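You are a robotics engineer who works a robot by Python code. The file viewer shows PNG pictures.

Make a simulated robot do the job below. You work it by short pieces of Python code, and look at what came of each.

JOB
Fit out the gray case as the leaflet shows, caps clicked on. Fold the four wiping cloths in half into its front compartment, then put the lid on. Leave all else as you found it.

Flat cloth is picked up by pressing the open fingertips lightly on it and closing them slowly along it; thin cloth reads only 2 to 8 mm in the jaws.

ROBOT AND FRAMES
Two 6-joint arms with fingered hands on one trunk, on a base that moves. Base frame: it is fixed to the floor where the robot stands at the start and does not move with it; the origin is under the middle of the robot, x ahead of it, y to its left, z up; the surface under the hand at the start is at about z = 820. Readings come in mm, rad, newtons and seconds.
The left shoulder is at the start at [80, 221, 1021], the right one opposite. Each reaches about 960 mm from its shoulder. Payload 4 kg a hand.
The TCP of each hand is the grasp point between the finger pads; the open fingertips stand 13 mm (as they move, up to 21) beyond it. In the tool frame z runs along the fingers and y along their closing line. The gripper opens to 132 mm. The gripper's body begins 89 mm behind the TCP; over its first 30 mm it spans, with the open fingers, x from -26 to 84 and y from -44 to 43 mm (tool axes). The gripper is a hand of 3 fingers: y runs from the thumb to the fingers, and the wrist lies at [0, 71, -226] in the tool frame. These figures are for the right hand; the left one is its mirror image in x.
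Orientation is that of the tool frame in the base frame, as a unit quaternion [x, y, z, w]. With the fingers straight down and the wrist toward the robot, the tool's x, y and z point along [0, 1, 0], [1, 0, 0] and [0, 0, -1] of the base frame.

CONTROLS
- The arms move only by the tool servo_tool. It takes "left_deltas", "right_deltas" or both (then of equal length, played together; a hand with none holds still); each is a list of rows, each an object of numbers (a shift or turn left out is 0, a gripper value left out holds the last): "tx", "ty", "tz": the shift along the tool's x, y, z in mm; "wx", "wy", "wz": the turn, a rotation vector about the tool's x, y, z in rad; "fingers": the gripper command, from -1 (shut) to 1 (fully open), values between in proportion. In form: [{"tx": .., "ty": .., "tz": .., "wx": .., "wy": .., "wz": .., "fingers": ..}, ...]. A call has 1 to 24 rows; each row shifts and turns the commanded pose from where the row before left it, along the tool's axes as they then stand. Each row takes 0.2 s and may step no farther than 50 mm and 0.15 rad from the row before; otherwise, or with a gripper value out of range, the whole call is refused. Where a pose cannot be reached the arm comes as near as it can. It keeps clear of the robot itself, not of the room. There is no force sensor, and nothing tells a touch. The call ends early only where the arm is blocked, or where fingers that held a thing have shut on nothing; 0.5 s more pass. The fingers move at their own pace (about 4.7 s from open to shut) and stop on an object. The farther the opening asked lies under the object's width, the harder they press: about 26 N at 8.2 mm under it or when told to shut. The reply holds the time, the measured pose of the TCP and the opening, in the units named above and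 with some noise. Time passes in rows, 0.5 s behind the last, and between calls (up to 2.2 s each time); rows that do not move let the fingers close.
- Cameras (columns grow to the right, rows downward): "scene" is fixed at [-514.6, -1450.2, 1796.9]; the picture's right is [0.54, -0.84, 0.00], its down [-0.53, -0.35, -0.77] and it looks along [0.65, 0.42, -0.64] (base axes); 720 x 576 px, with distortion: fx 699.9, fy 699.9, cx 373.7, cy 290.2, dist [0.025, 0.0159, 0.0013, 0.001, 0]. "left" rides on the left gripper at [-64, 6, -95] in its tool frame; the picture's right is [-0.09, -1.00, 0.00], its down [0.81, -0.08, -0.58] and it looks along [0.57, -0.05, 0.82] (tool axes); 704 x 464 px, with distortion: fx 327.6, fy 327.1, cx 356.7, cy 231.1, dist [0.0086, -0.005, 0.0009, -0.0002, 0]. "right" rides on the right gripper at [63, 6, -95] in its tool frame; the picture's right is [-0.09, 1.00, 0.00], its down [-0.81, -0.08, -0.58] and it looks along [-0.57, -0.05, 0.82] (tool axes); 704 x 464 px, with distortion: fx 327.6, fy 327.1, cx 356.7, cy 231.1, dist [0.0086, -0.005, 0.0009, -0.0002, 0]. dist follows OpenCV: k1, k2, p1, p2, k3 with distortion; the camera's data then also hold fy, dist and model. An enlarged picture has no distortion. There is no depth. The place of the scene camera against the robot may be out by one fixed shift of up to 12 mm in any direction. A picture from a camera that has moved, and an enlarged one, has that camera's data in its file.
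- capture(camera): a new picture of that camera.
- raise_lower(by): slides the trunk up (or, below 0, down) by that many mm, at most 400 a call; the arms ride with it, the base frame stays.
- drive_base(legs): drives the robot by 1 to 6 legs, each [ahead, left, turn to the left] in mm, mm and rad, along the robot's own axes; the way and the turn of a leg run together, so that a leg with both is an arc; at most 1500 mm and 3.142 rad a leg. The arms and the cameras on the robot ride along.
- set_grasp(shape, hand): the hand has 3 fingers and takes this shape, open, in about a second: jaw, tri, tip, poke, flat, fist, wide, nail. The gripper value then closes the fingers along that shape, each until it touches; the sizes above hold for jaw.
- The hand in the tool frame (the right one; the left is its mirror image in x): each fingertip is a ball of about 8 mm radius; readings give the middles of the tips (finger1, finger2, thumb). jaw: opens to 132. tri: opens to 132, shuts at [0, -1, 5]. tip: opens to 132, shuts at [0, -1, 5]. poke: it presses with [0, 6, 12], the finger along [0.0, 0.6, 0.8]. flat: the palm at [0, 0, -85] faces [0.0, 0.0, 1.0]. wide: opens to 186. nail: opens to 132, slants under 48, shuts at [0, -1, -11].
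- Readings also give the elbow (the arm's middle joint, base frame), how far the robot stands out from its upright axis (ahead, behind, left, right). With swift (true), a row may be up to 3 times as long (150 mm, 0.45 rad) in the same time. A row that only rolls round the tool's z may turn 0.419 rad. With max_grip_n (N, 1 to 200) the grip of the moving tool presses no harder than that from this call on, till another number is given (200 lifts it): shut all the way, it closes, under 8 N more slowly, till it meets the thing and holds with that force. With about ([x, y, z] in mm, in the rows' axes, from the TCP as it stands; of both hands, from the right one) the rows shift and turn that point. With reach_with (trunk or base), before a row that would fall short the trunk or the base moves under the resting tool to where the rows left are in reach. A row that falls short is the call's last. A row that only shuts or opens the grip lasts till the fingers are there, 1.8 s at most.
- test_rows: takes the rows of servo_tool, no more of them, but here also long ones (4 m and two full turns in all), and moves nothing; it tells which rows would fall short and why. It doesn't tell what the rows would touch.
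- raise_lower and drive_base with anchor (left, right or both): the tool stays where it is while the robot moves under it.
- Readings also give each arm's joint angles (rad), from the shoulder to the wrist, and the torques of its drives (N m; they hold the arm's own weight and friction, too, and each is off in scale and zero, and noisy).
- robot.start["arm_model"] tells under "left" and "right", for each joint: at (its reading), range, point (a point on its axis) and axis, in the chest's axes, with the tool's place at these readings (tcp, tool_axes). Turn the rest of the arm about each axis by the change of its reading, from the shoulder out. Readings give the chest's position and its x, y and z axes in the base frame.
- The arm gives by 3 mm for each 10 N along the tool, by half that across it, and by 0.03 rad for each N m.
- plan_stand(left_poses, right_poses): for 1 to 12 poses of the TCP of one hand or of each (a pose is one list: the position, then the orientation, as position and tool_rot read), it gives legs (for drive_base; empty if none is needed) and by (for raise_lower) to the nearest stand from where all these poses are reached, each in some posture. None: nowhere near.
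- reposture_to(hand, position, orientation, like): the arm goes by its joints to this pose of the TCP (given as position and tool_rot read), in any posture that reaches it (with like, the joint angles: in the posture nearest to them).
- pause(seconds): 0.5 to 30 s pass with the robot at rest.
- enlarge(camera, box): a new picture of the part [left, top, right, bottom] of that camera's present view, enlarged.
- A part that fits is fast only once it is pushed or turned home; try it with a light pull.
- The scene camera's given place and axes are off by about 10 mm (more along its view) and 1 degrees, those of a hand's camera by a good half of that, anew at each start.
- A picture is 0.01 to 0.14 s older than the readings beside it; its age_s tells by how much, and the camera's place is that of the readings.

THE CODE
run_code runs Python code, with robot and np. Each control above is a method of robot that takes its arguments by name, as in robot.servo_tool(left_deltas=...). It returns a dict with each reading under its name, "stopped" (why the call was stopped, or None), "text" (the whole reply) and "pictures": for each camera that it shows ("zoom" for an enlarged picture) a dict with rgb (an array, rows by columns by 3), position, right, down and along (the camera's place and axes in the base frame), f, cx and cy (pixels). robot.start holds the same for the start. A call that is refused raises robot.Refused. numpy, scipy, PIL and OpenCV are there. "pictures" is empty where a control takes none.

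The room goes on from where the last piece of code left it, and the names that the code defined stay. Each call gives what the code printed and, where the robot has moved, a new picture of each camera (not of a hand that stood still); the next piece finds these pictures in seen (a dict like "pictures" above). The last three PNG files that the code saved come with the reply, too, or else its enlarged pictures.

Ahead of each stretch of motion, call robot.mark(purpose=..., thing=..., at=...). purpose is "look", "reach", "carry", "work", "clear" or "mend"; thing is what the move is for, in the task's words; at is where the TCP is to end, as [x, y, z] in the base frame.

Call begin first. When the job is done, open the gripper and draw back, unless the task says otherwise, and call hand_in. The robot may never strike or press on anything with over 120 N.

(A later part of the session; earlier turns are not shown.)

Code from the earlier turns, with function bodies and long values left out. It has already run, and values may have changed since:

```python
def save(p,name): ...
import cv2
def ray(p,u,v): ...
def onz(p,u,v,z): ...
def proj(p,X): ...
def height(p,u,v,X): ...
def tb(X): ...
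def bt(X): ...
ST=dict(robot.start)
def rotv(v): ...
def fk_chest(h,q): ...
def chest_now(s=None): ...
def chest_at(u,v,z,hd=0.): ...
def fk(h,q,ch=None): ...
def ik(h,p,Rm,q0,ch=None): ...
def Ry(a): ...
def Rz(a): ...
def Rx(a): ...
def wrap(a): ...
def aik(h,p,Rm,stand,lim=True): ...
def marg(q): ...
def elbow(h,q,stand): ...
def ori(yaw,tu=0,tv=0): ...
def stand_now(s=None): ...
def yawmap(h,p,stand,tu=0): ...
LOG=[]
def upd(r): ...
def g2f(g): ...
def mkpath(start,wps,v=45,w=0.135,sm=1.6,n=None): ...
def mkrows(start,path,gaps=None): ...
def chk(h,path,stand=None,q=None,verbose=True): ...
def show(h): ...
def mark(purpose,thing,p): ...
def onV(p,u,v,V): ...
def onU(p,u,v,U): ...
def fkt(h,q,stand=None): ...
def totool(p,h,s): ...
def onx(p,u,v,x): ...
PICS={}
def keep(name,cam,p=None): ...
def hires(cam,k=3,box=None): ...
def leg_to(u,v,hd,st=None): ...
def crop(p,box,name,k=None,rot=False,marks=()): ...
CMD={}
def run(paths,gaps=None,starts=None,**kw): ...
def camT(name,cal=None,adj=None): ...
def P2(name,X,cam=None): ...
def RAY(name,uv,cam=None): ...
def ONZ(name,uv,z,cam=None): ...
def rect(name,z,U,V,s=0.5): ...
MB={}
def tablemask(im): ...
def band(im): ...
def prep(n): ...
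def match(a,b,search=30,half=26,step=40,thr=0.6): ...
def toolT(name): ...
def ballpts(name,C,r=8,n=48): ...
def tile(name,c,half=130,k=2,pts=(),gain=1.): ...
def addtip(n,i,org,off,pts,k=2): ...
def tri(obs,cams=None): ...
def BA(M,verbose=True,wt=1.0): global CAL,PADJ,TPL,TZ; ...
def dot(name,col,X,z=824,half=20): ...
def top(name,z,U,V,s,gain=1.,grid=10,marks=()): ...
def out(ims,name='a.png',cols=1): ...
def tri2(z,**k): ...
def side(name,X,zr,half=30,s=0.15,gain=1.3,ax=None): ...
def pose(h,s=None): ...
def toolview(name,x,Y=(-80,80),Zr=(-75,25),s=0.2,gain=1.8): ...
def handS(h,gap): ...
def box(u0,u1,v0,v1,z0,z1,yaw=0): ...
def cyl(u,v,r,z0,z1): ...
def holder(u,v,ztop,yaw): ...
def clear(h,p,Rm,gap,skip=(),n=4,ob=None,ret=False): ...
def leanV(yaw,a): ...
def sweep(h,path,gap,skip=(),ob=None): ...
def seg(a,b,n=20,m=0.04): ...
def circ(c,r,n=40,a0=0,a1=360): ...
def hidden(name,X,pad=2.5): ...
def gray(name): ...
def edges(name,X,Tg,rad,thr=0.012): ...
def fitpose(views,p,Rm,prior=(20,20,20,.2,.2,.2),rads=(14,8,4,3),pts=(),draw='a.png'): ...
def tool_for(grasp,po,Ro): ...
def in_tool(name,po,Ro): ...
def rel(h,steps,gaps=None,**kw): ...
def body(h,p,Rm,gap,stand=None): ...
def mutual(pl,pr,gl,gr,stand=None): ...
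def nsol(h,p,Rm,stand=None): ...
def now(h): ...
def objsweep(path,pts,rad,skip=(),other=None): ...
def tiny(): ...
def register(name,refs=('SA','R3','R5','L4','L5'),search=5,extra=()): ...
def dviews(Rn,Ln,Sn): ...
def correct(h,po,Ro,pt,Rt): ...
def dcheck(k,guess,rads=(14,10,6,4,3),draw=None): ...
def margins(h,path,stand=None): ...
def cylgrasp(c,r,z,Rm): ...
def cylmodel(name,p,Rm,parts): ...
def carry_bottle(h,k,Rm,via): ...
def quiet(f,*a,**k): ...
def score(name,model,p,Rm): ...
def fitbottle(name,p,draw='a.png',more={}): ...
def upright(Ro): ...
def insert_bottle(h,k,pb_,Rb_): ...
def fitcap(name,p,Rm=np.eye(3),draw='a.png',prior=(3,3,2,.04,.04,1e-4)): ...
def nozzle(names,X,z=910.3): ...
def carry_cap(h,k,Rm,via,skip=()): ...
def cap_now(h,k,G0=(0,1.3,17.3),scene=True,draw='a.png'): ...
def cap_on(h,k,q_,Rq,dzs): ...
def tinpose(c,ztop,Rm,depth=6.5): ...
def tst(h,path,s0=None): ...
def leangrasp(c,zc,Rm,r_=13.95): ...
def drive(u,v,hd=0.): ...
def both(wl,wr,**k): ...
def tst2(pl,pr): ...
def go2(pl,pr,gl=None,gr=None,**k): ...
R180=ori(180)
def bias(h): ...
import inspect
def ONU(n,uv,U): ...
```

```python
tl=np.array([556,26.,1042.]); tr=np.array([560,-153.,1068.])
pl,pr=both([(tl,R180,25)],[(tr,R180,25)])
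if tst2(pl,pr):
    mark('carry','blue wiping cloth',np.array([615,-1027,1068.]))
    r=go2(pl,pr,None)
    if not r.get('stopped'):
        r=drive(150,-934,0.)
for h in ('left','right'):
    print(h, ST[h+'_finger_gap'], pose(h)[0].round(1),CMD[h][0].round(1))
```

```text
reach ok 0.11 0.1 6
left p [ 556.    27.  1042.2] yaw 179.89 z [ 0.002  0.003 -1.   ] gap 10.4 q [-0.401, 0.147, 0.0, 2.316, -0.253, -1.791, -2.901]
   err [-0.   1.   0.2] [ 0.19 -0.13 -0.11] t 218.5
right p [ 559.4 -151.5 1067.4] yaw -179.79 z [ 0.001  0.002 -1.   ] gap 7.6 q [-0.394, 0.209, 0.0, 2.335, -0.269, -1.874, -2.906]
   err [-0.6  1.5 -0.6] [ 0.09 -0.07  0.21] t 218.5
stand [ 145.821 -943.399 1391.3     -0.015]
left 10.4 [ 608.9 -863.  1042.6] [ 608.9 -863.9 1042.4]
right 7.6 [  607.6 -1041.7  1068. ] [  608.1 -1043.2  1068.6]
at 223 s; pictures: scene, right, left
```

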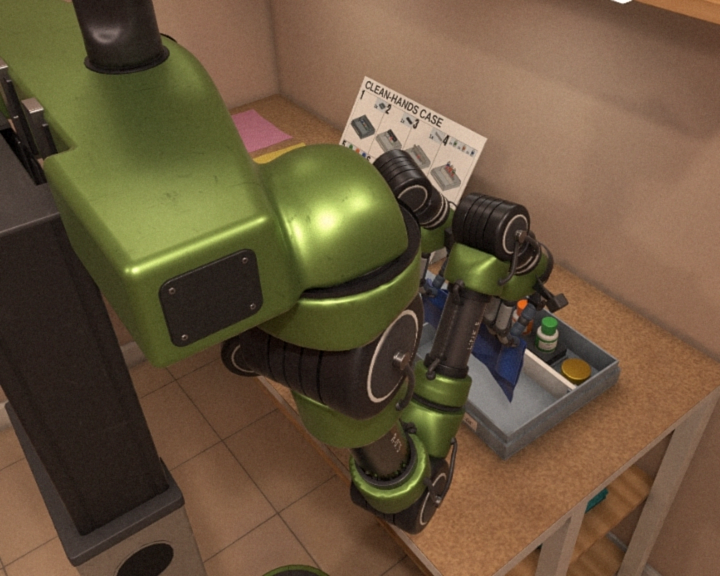

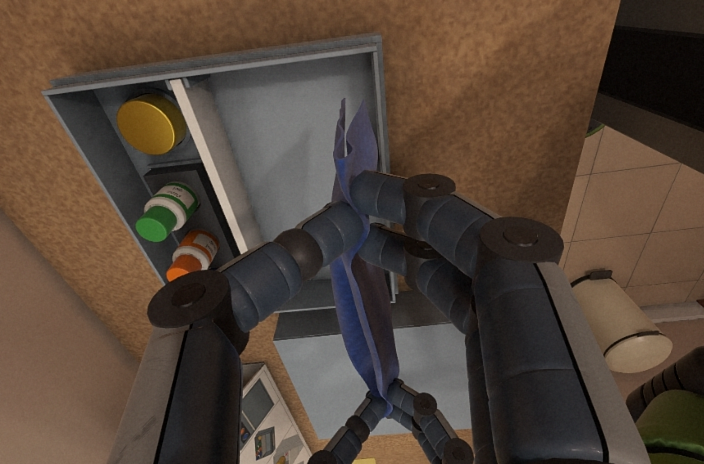

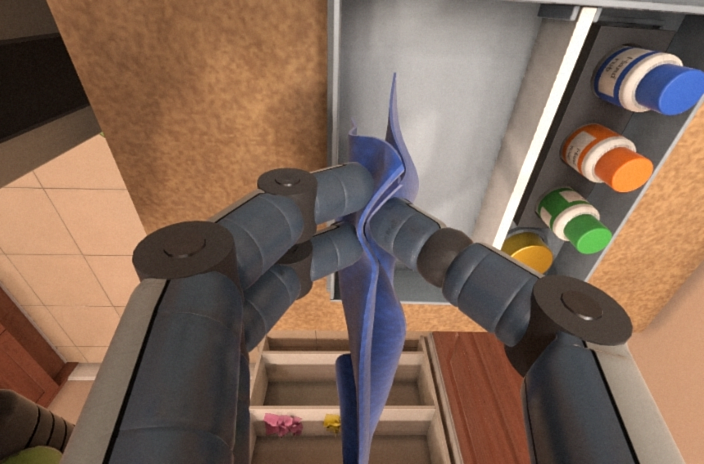

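```python
keep('S51','scene',hires('scene',6,(410,270,570,420)))
keep('L51','left',hires('left',2))
keep('R51','right',hires('right',2))
def overlay(n,gain=1.3,extra=()):
    im=np.clip(PICS[n]['pic']['rgb']*gain,0,255).astype(np.uint8).copy()
    def poly(P,c):
        P=np.array(P,float); 
        for a,b in zip(P,np.roll(P,-1,0)):
            X=a+(b-a)*np.linspace(0,1,30)[:,None]
            for uv in P2(n,X):
                if abs(uv).max()<5000: cv2.circle(im,(int(round(uv[0])),int(round(uv[1]))),1,c,-1)
    poly([[585.9,-794,881],[863.9,-794.6,881],[863.2,-1081.2,881],[585.2,-1080.6,881]],(255,0,0))
    poly([[589.9,-798,828.2],[748,-798.4,828.2],[747.5,-1077,828.2],[589.2,-1076.6,828.2]],(255,255,0))
    for P in extra: poly(P,(0,255,0))
    return im
out([overlay('L51')],'a.png');out([overlay('R51')],'b.png');out([overlay('S51')],'c.png')
```

```text
at 224 s; pictures: a.png, b.png, c.png
```

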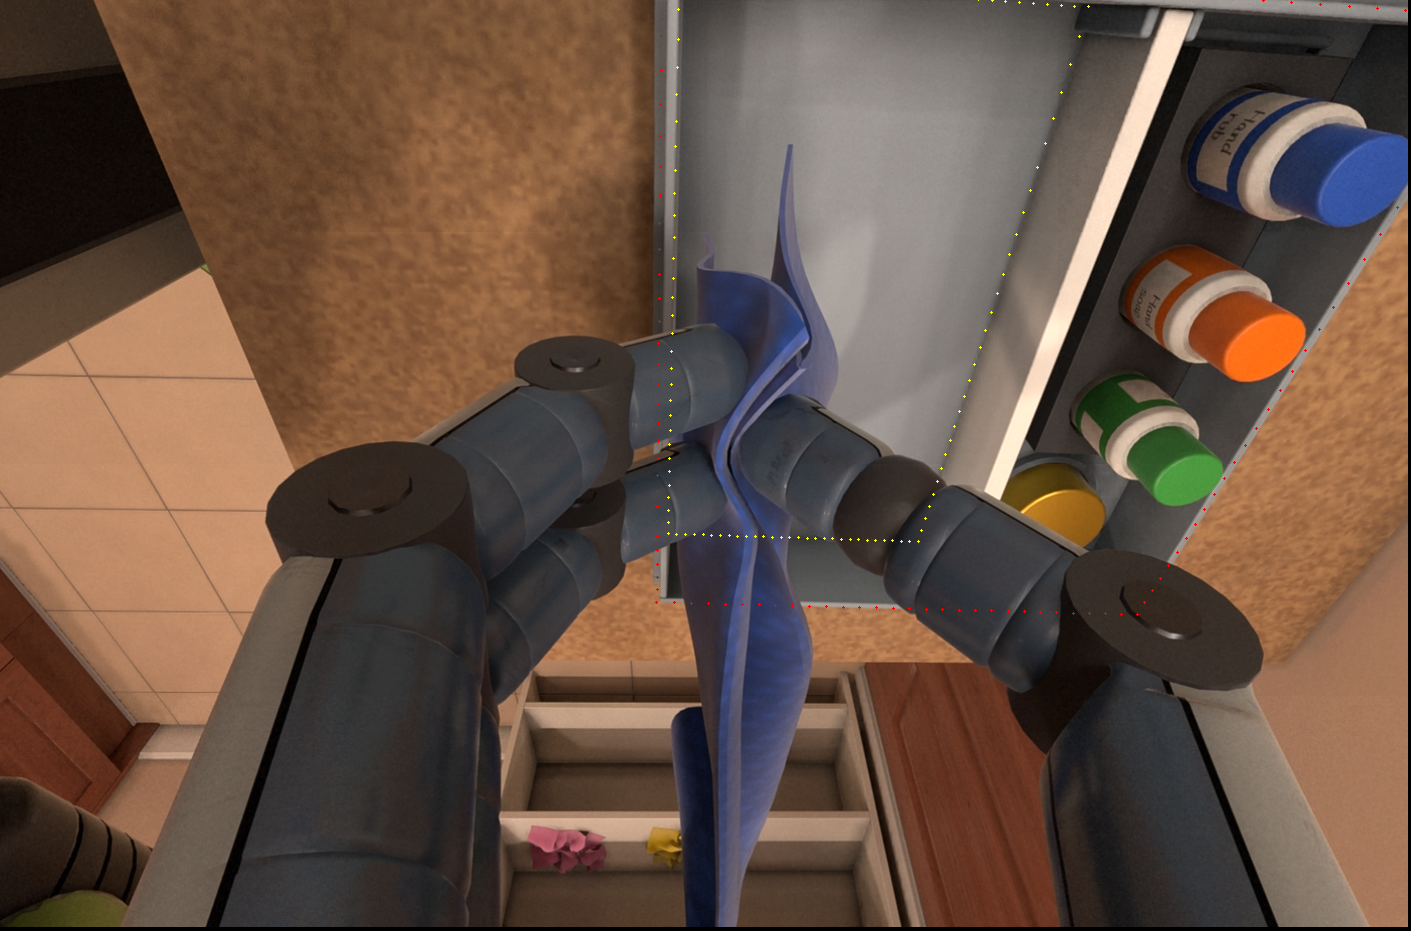

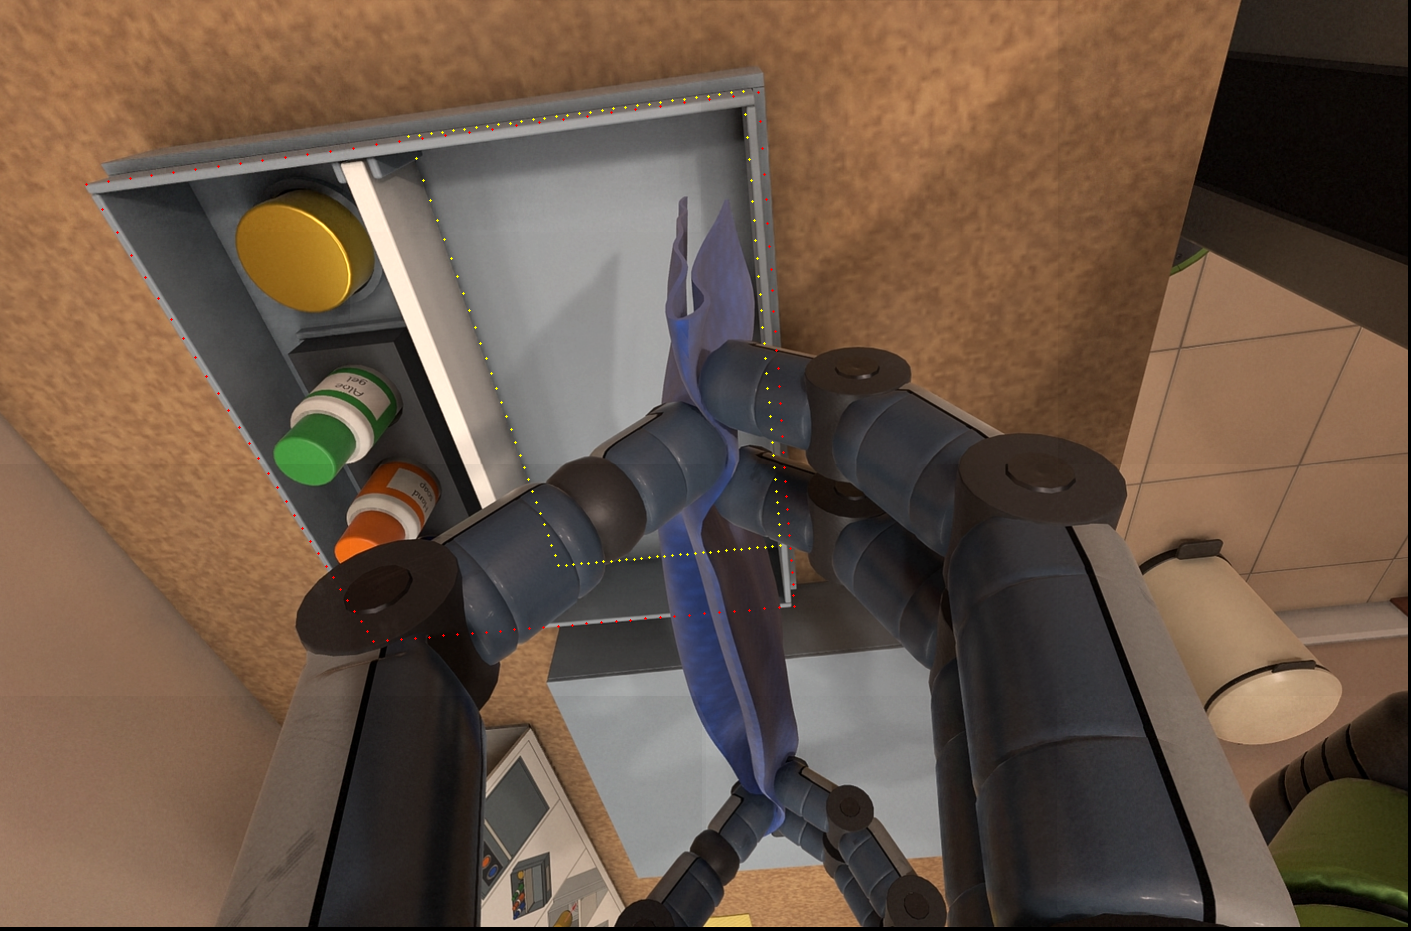

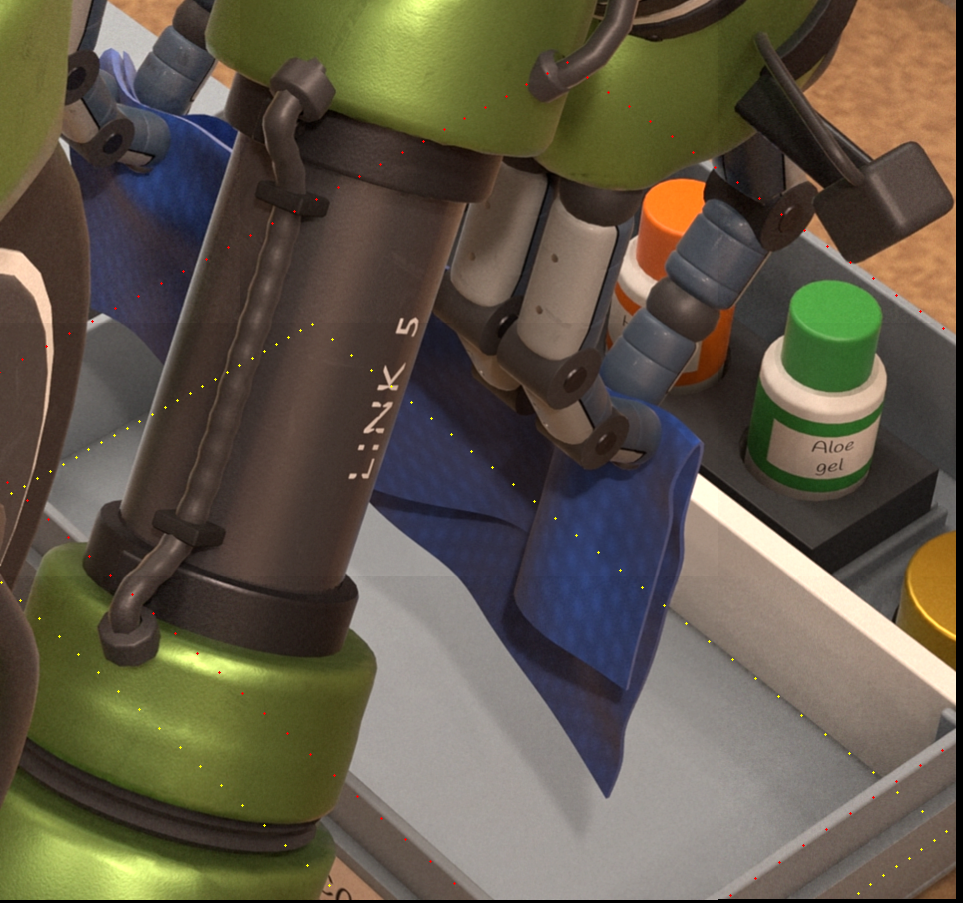

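```python
print('near right',tri([('S51',(628,688)),('R51',(727,201))]))
print('far right',tri([('S51',(608,797)),('R51',(684,198))]))
print('far left ray', [ONZ('L51',np.array([790,145.]),z).round(0) for z in (980,960,940,920)])
print('near left ray', [ONZ('L51',np.array([706,236.]),z).round(0) for z in (980,960,940)])
def ONV(n,uv,V):
    o,d=RAY(n,uv); return o+d*(V-o[1])/d[1]
print('left loop', tri([('S51',(112,52)),('L51',(806,338))]), tri([('S51',(125,52)),('L51',(803,370))]))
print('right loop', tri([('S51',(702,443)),('R51',(682,318))]))
for uv in [(372,503),(455,575),(500,640),(375,493),(520,530),(515,600),(100,315),(165,360)]: print(uv,[ONU('S51',uv,u).round(0).tolist() for u in (600,612)])
```

```text
near right (array([  600.932, -1066.288,   982.217]), [array([-0.349,  0.759,  0.177]), array([ 0.052, -0.114, -0.026])])
far right (array([  616.886, -1053.599,   915.88 ]), [array([-0.212,  0.418,  0.079]), array([ 0.032, -0.063, -0.012])])
far left ray [array([ 619., -827.,  980.]), array([ 621., -831.,  960.]), array([ 624., -834.,  940.]), array([ 626., -838.,  920.])]
near left ray [array([ 601., -848.,  980.]), array([ 602., -854.,  960.]), array([ 602., -860.,  940.])]
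left loop (array([ 615.524, -842.913, 1043.726]), [array([ 1.327, -0.596,  0.53 ]), array([-0.199,  0.089, -0.079])]) (array([ 615.472, -847.173, 1046.008]), [array([ 0.496, -0.214,  0.208]), array([-0.074,  0.032, -0.031])])
right loop (array([  609.611, -1069.633,  1068.844]), [array([-0.286,  0.925,  0.347]), array([ 0.043, -0.139, -0.052])])
(372, 503) [[600.0, -972.0, 975.0], [612.0, -961.0, 958.0]]
(455, 575) [[600.0, -1005.0, 974.0], [612.0, -995.0, 957.0]]
(500, 640) [[600.0, -1024.0, 964.0], [612.0, -1013.0, 947.0]]
(375, 493) [[600.0, -973.0, 979.0], [612.0, -962.0, 963.0]]
(520, 530) [[600.0, -1025.0, 1007.0], [612.0, -1015.0, 992.0]]
(515, 600) [[600.0, -1027.0, 982.0], [612.0, -1017.0, 966.0]]
(100, 315) [[600.0, -858.0, 961.0], [612.0, -844.0, 944.0]]
(165, 360) [[600.0, -886.0, 964.0], [612.0, -874.0, 947.0]]
at 224 s; pictures: none, as the robot has not moved
```

```python
def raw_on(name,uv,dp,z=823):
    t,Rc=camT(name); d=Rc@np.array([(uv[0]-356.7)/327.6,(uv[1]-231.1)/327.1,1]); t=t+np.array(dp)
    return (t+d*(z-t[2])/d[2]).round(0)
print('shut L: near-left',raw_on('L50',(128,135),(0,.6,-166)),'far-left',raw_on('L50',(604,134),(0,.6,-166)),'far-right',raw_on('L50',(483,447),(0,.6,-166)))
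print('shut R: near-right',raw_on('R50',(558,142),(1.3,.5,-165.1)),'far-right',raw_on('R50',(78,178),(1.3,.5,-165.1)),'far-left',raw_on('R50',(290,446),(1.3,.5,-165.1)))
print('gap22 L: near-left',raw_on('L50',(114,126),(0,.6,-166)),'far-left',raw_on('L50',(639,139),(0,.6,-166)))
print('gap22 R: near-right',raw_on('R50',(588,99),(1.3,.5,-165.1)),'far-right',raw_on('R50',(53,177),(1.3,.5,-165.1)))
print([ (k,round(PICS[k]['st']['time'],1),PICS[k]['st']['left_finger_gap'],PICS[k]['st']['right_finger_gap']) for k in PICS if k[1:].isdigit() and int(k[1:])>=42])
```

```text
shut L: near-left [423.  48. 823.] far-left [575.  61. 823.] far-right [ 610. -177.  823.]
shut R: near-right [ 431. -172.  823.] far-right [ 609. -175.  823.] far-left [577.  58. 823.]
gap22 L: near-left [420.  51. 823.] far-left [587.  60. 823.]
gap22 R: near-right [ 425. -186.  823.] far-right [ 618. -176.  823.]
[('R42', 189.1, 37.1, 45.8), ('S42', 189.1, 37.1, 45.8), ('R43', 191.1, 37.1, 45.8), ('S43', 191.1, 37.1, 45.8), ('S44', 195.0, 37.1, 35.8), ('L45', 199.5, 37.1, 35.8), ('R45', 199.5, 37.1, 35.8), ('S46', 204.8, 0.0, 0.0), ('S47', 206.3, 79.6, 79.9), ('L47', 206.3, 79.6, 79.9), ('R47', 206.3, 79.6, 79.9), ('S48', 210.6, 53.9, 53.3), ('S49', 212.3, 23.3, 20.6), ('S50', 216.1, 10.4, 7.7), ('L50', 216.1, 10.4, 7.7), ('R50', 216.1, 10.4, 7.7), ('S51', 223.4, 10.4, 7.6), ('L51', 223.4, 10.4, 7.6), ('R51', 223.4, 10.4, 7.6)]
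at 224 s; pictures: none, as the robot has not moved
```

```python
ims=[top(n,823,(360,660),(-220,90),0.5,1.4,20) for n in ('S47','S48','S49')]
out(ims,'a.png',3)
for r_ in LOG[-9:]:
    try: print(r_['time'],r_['left_finger_gap'],r_['right_finger_gap'],round(r_['left_position'][2],1),round(r_['right_position'][2],1),r_['left_fingertips'],r_['right_fingertips'])
    except Exception as e: print(e)
print(MB)
```

```text
201.5 37.1 35.9 835.2 835.8 [[-11.5, 25.9, 4.2], [11.9, 26.8, 4.8], [-0.4, -27.5, 3.4]] [[11.8, 25.6, 4.9], [-12.4, 25.5, 4.9], [0.2, -27.3, 3.7]]
204.8 0.0 0.0 834.1 834.5 [[-11.8, -0.3, 3.5], [11.7, -1.5, 4.0], [-0.1, 0.5, 2.6]] [[10.9, 1.6, 4.2], [-12.4, -0.1, 3.7], [0.1, 1.1, 1.9]]
206.3 79.6 79.9 848.5 848.2 [[-12.1, 47.8, 5.1], [12.1, 46.8, 3.8], [-0.3, -49.0, 3.7]] [[11.4, 47.7, 5.2], [-12.4, 47.2, 6.3], [0.2, -49.0, 3.5]]
210.6 53.9 53.3 835.1 835.4 [[-11.9, 34.1, 4.9], [11.8, 36.2, 4.8], [-0.4, -36.1, 4.3]] [[12.0, 34.0, 5.8], [-12.2, 35.7, 5.3], [0.1, -35.2, 4.0]]
212.3 23.3 20.6 834.4 834.8 [[-12.1, 17.4, 3.8], [12.2, 18.9, 3.6], [0.3, -16.7, 3.0]] [[11.9, 15.7, 3.1], [-12.1, 17.4, 3.8], [-0.1, -16.2, 2.9]]
213.5 12.0 10.6 834.5 834.5 [[-13.0, 11.0, 3.9], [12.1, 9.9, 3.0], [0.1, -8.2, 1.7]] [[11.7, 7.6, 3.0], [-11.5, 8.9, 3.0], [0.3, -6.8, -0.2]]
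216.1 10.4 7.7 1000.5 999.6 [[-11.2, 8.5, 4.2], [12.1, 9.9, 3.0], [-0.5, -7.7, 1.0]] [[11.9, 6.3, 2.7], [-11.9, 6.6, 3.2], [0.0, -5.7, 1.3]]
218.5 10.4 7.6 1042.2 1067.4 [[-11.2, 8.5, 4.2], [12.1, 9.9, 3.0], [-0.5, -7.7, 1.0]] [[11.9, 6.3, 2.7], [-11.9, 6.6, 3.2], [0.0, -5.7, 1.3]]
223.4 10.4 7.6 1042.6 1068.0 [[-11.2, 8.5, 4.2], [12.1, 9.9, 3.0], [-0.5, -7.7, 1.0]] [[11.9, 6.3, 2.7], [-11.9, 6.6, 3.2], [0.0, -5.7, 1.3]]
{'left': {'m': array([-63.546,   5.997, -94.954]), 'b': array([ 0.584, -1.447, -0.029]), 'R': array([[-0.092,  0.814,  0.574],
       [-0.996, -0.075, -0.053],
       [ 0.   , -0.576,  0.817]])}, 'right': {'m': array([ 63.47 ,   5.971, -94.717]), 'b': array([-0.596,  0.153,  0.004]), 'R': array([[-0.094, -0.814, -0.573],
       [ 0.996, -0.076, -0.055],
       [ 0.001, -0.575,  0.818]])}}
at 224 s; pictures: a.png
```

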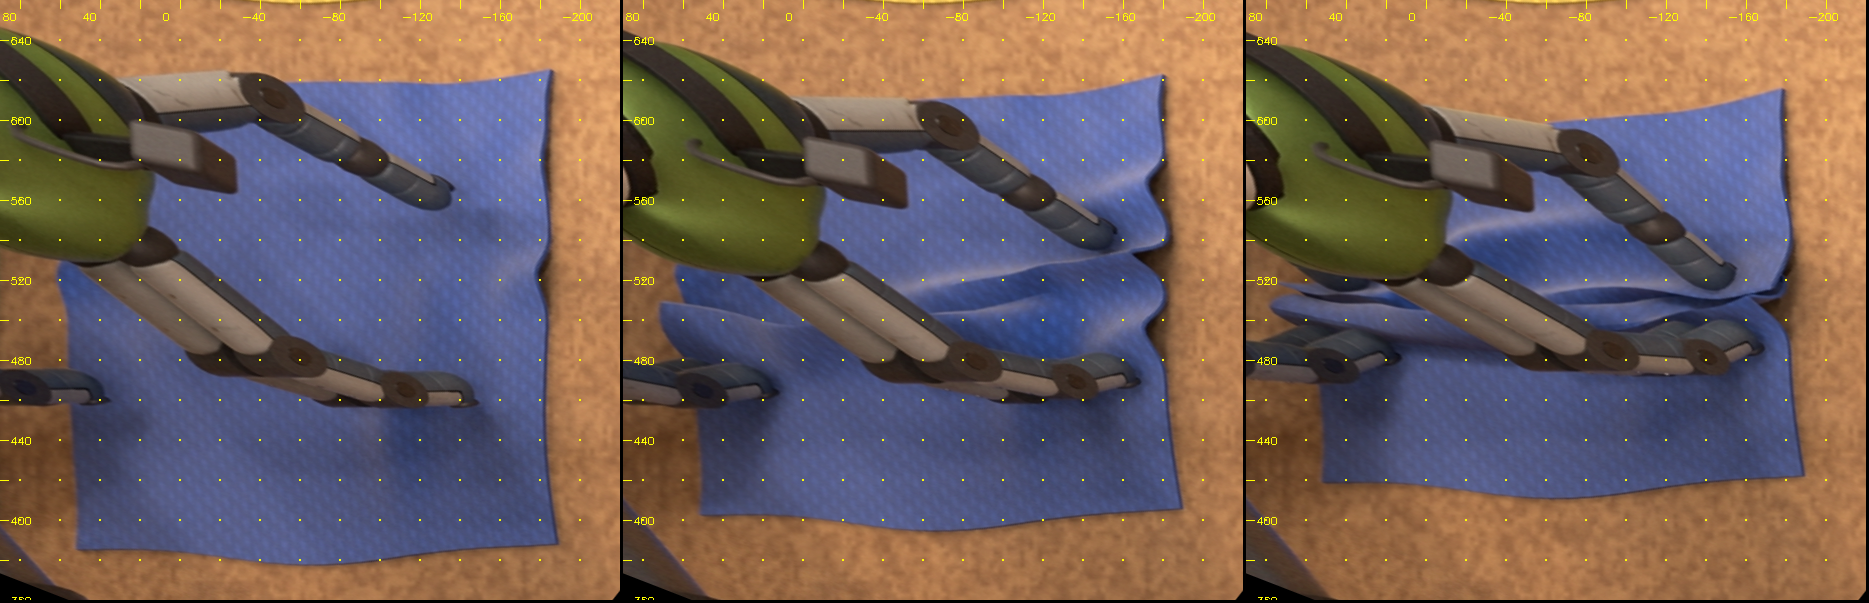

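```python
VL,VR=-848.,-1027.
wl=[([606,VL,976],R180,22),([572,VL,972],R180,10),([574,VL,950],R180,8),([590,VL,944],R180,8)]
wr=[([606,VR,990],R180,26),([572,VR,986],R180,10),([574,VR,957],R180,10.5),([590,VR,951],R180,8)]
pl,pr=both(wl,wr)
for a,b in zip(pl,pr): print(a[0].round(0),b[0].round(0))
if tst2(pl,pr):
    sweep('left',pl,10); sweep('right',pr,10)
    mark('work','fold blue wiping cloth into the front compartment',pr[-1][0])
    r=go2(pl,pr,None)
    keep('S52','scene',hires('scene',6,(400,280,570,450)))
    out([np.clip(PICS['S52']['pic']['rgb']*1.4,0,255).astype(np.uint8)],'a.png')
```

```text
[ 609. -863. 1036.] [  608. -1042.  1061.]
[ 608. -858. 1020.] [  607. -1038.  1042.]
[ 607. -854. 1000.] [  607. -1033.  1018.]
[ 605. -850.  983.] [  605. -1029.   998.]
[ 599. -848.  975.] [  598. -1027.   989.]
[ 589. -848.  974.] [  589. -1027.   988.]
[ 580. -848.  973.] [  580. -1027.   987.]
[ 574. -848.  970.] [  574. -1027.   983.]
[ 573. -848.  964.] [  573. -1027.   975.]
[ 573. -848.  956.] [  573. -1027.   965.]
[ 576. -848.  950.] [  576. -1027.   958.]
[ 582. -848.  947.] [  582. -1027.   954.]
[ 588. -848.  945.] [  588. -1027.   952.]
[ 590. -848.  944.] [  590. -1027.   951.]
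reach ok 0.11 0.1 14
left clearance [(50.6, 'wF', 'f10.0', 13), (61.9, 'wL', 'f20.0', 13), (72.1, 'sF', 'f10.0', 13), (82.4, 'sL', 'f20.0', 13), (92.2, 'lid', 'f20.0', 13), (103.7, 'floor', 'th0.0', 13)]
right clearance [(57.6, 'wF', 'f10.0', 13), (67.8, 'wR', 'f10.0', 13), (79.1, 'sF', 'f10.0', 13), (88.7, 'sR', 'f10.0', 13), (110.7, 'floor', 'th0.0', 13), (117.0, 'table', 'f10.0', 13)]
left p [ 589.7 -847.4  944.2] yaw 179.73 z [-0.003  0.002 -1.   ] gap 10.3 q [-0.382, -0.079, 0.0, 2.231, -0.25, -1.499, -2.817]
   err [-0.3  0.6  0.2] [ 0.13  0.19 -0.27] t 227.0
right p [  589.3 -1025.8   950.1] yaw -179.54 z [-0.001  0.006 -1.   ] gap 7.4 q [-0.45, -0.037, 0.0, 2.206, -0.267, -1.518, -2.787]
   err [-0.7  1.2 -0.9] [0.32 0.05 0.46] t 227.0
at 227 s; pictures: scene, right, left, a.png
```

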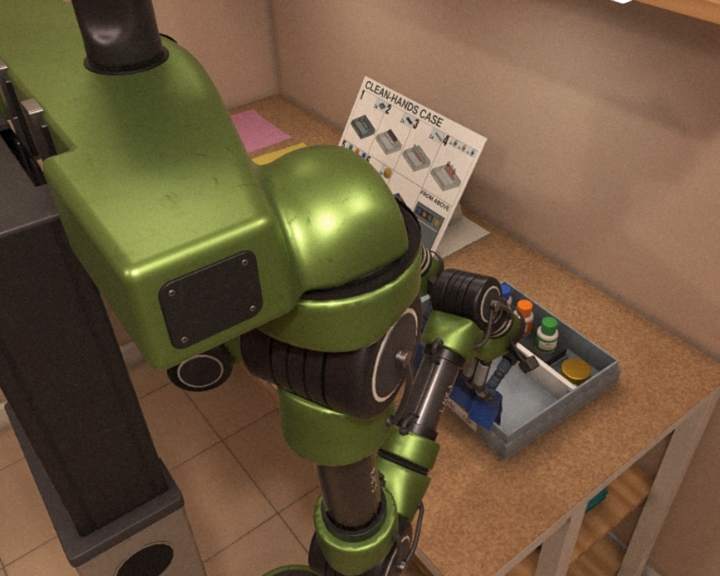

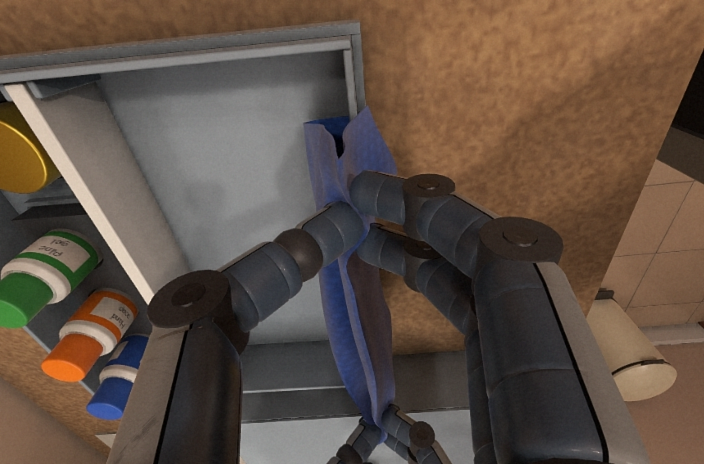

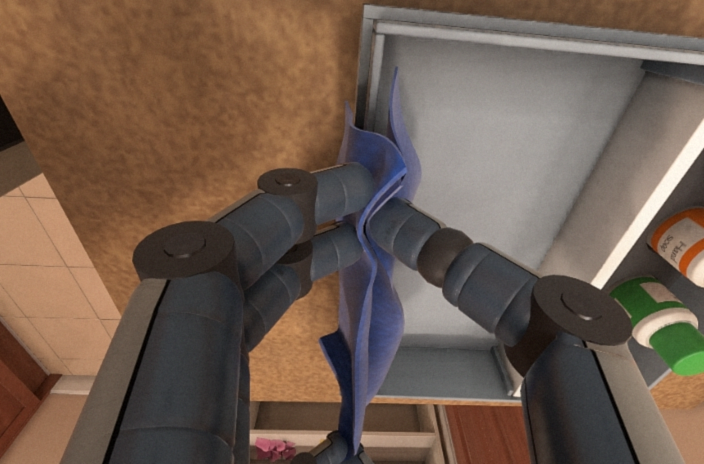

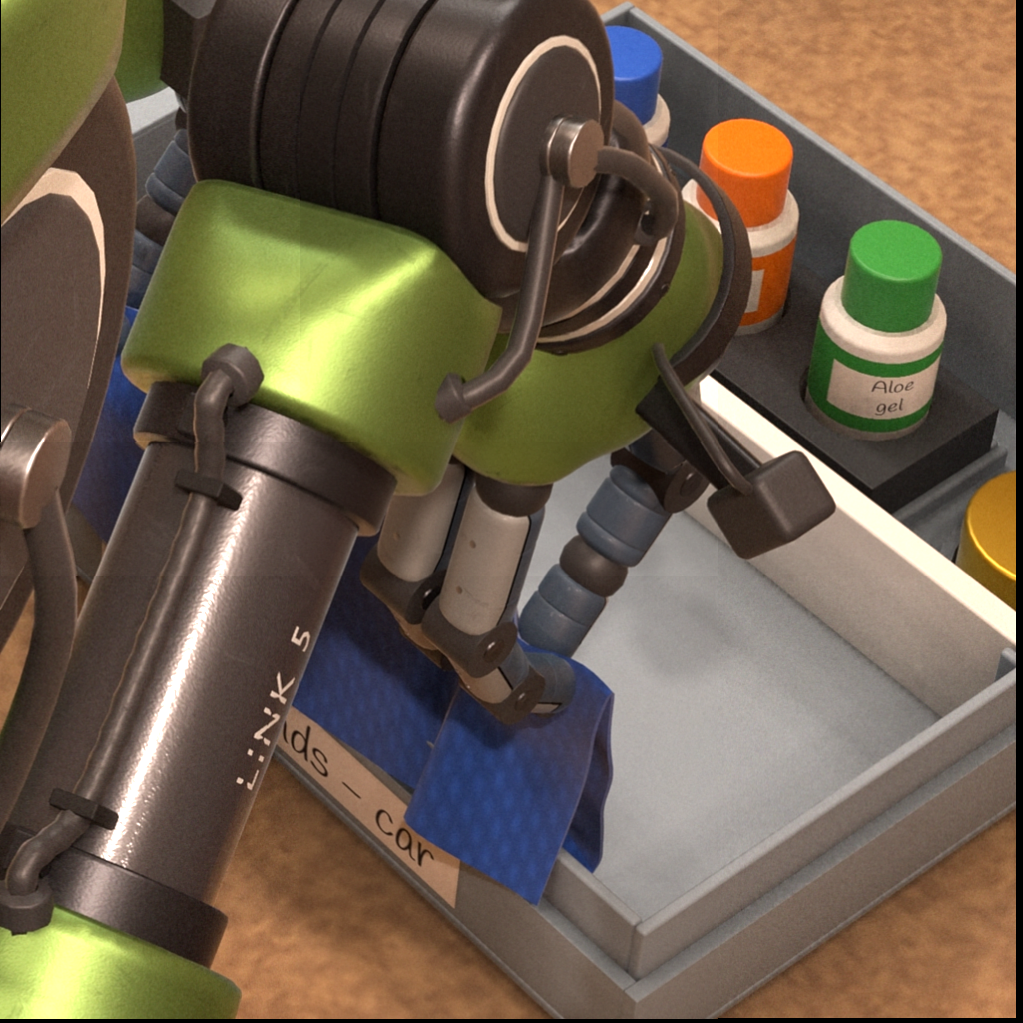

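```python
wl=[([616,VL,936],R180,12),([636,VL,917],R180,12),([645,VL,894],R180,12),([650,VL,870],R180,12)]
wr=[([619,VR,942],R180,13),([640,VR,921],R180,13),([649,VR,896],R180,13),([653,VR,870],R180,13)]
pl,pr=both(wl,wr)
if tst2(pl,pr):
    sweep('left',pl,10); sweep('right',pr,10)
    r=go2(pl,pr,None)
    keep('S53','scene',hires('scene',6,(400,280,570,450)))
    out([np.clip(PICS['S53']['pic']['rgb']*1.4,0,255).astype(np.uint8)],'a.png')
```

```text
reach ok 0.17 0.2 11
left clearance [(20.9, 'wF', 'f11.3', 10), (29.6, 'wL', 'f20.8', 10), (29.7, 'floor', 'f10.0', 10), (34.4, 'sL', 'f20.0', 10), (34.7, 'sF', 'f11.0', 10), (36.0, 'table', 'f10.0', 10)]
right clearance [(23.6, 'wF', 'f11.3', 10), (29.6, 'wR', 'f10.8', 10), (29.7, 'floor', 'f10.0', 10), (34.4, 'sR', 'f10.0', 10), (36.0, 'table', 'f10.0', 10), (37.2, 'sF', 'f11.0', 10)]
left p [ 649.8 -847.3  870.2] yaw 179.73 z [-0.005  0.003 -1.   ] gap 10.3 q [-0.319, -0.003, 0.0, 1.922, -0.222, -1.258, -2.817]
   err [-0.2  0.7  0.2] [ 0.2   0.28 -0.27] t 229.9
right p [  652.7 -1025.3   869.8] yaw -179.54 z [ 0.001  0.004 -1.   ] gap 7.4 q [-0.382, 0.037, 0.0, 1.874, -0.239, -1.251, -2.78]
   err [-0.3  1.7 -0.2] [ 0.25 -0.04  0.46] t 229.9
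at 230 s; pictures: scene, right, left, a.png
```

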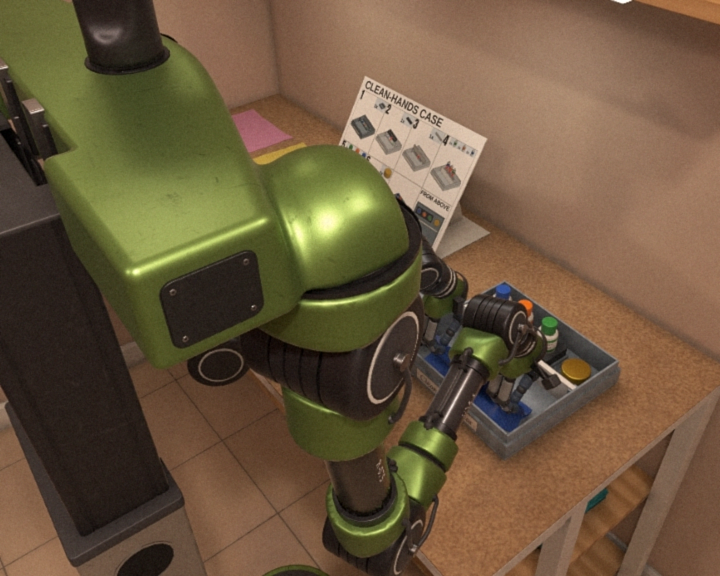

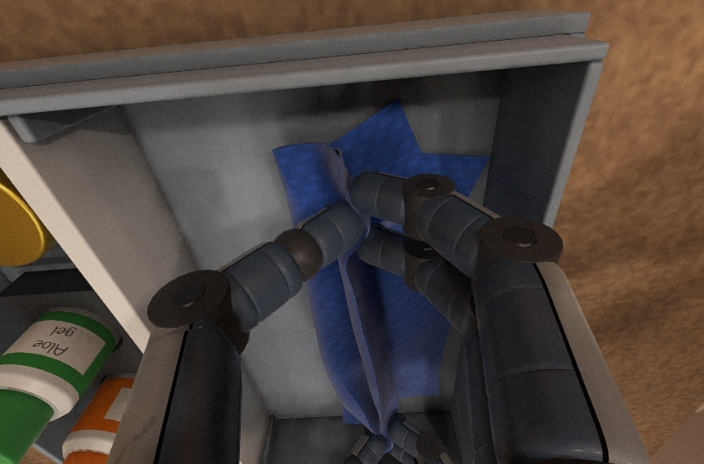

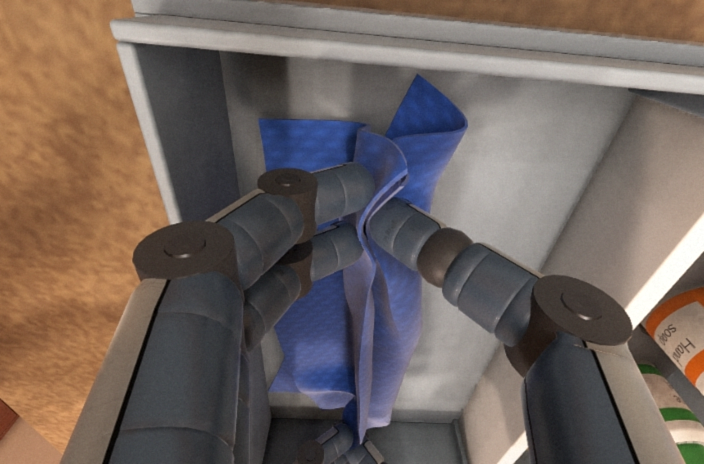

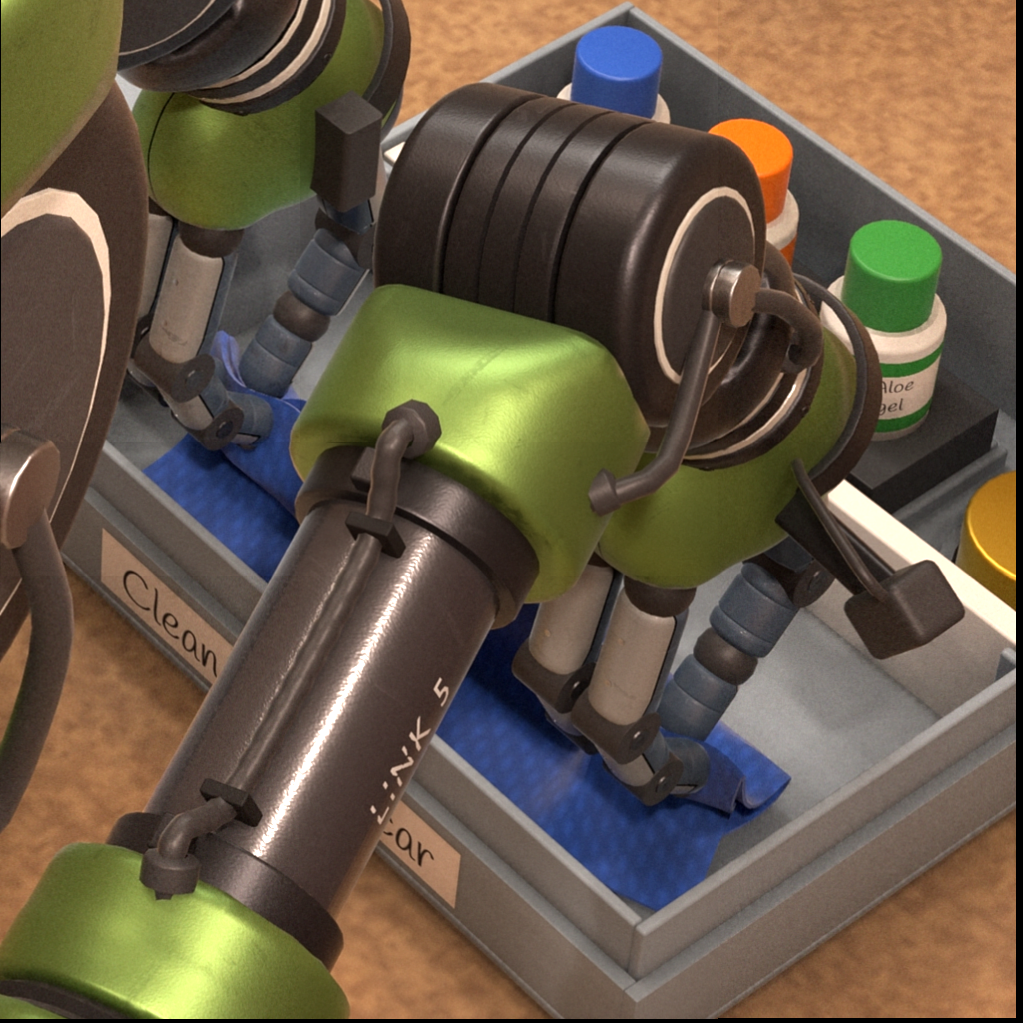

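```python
keep('L53','left',hires('left',3,(150,30,560,464)))
keep('R53','right',hires('right',3,(150,30,560,464)))
out([np.clip(PICS['L53']['pic']['rgb']*1.3,0,255).astype(np.uint8)],'a.png');out([np.clip(PICS['R53']['pic']['rgb']*1.6,0,255).astype(np.uint8)],'b.png')
out([top(n,831,(575,760),(-1090,-785),0.33,1.4,10) for n in ('L53','R53')],'c.png',1)
```

```text
at 230 s; pictures: a.png, b.png, c.png
```

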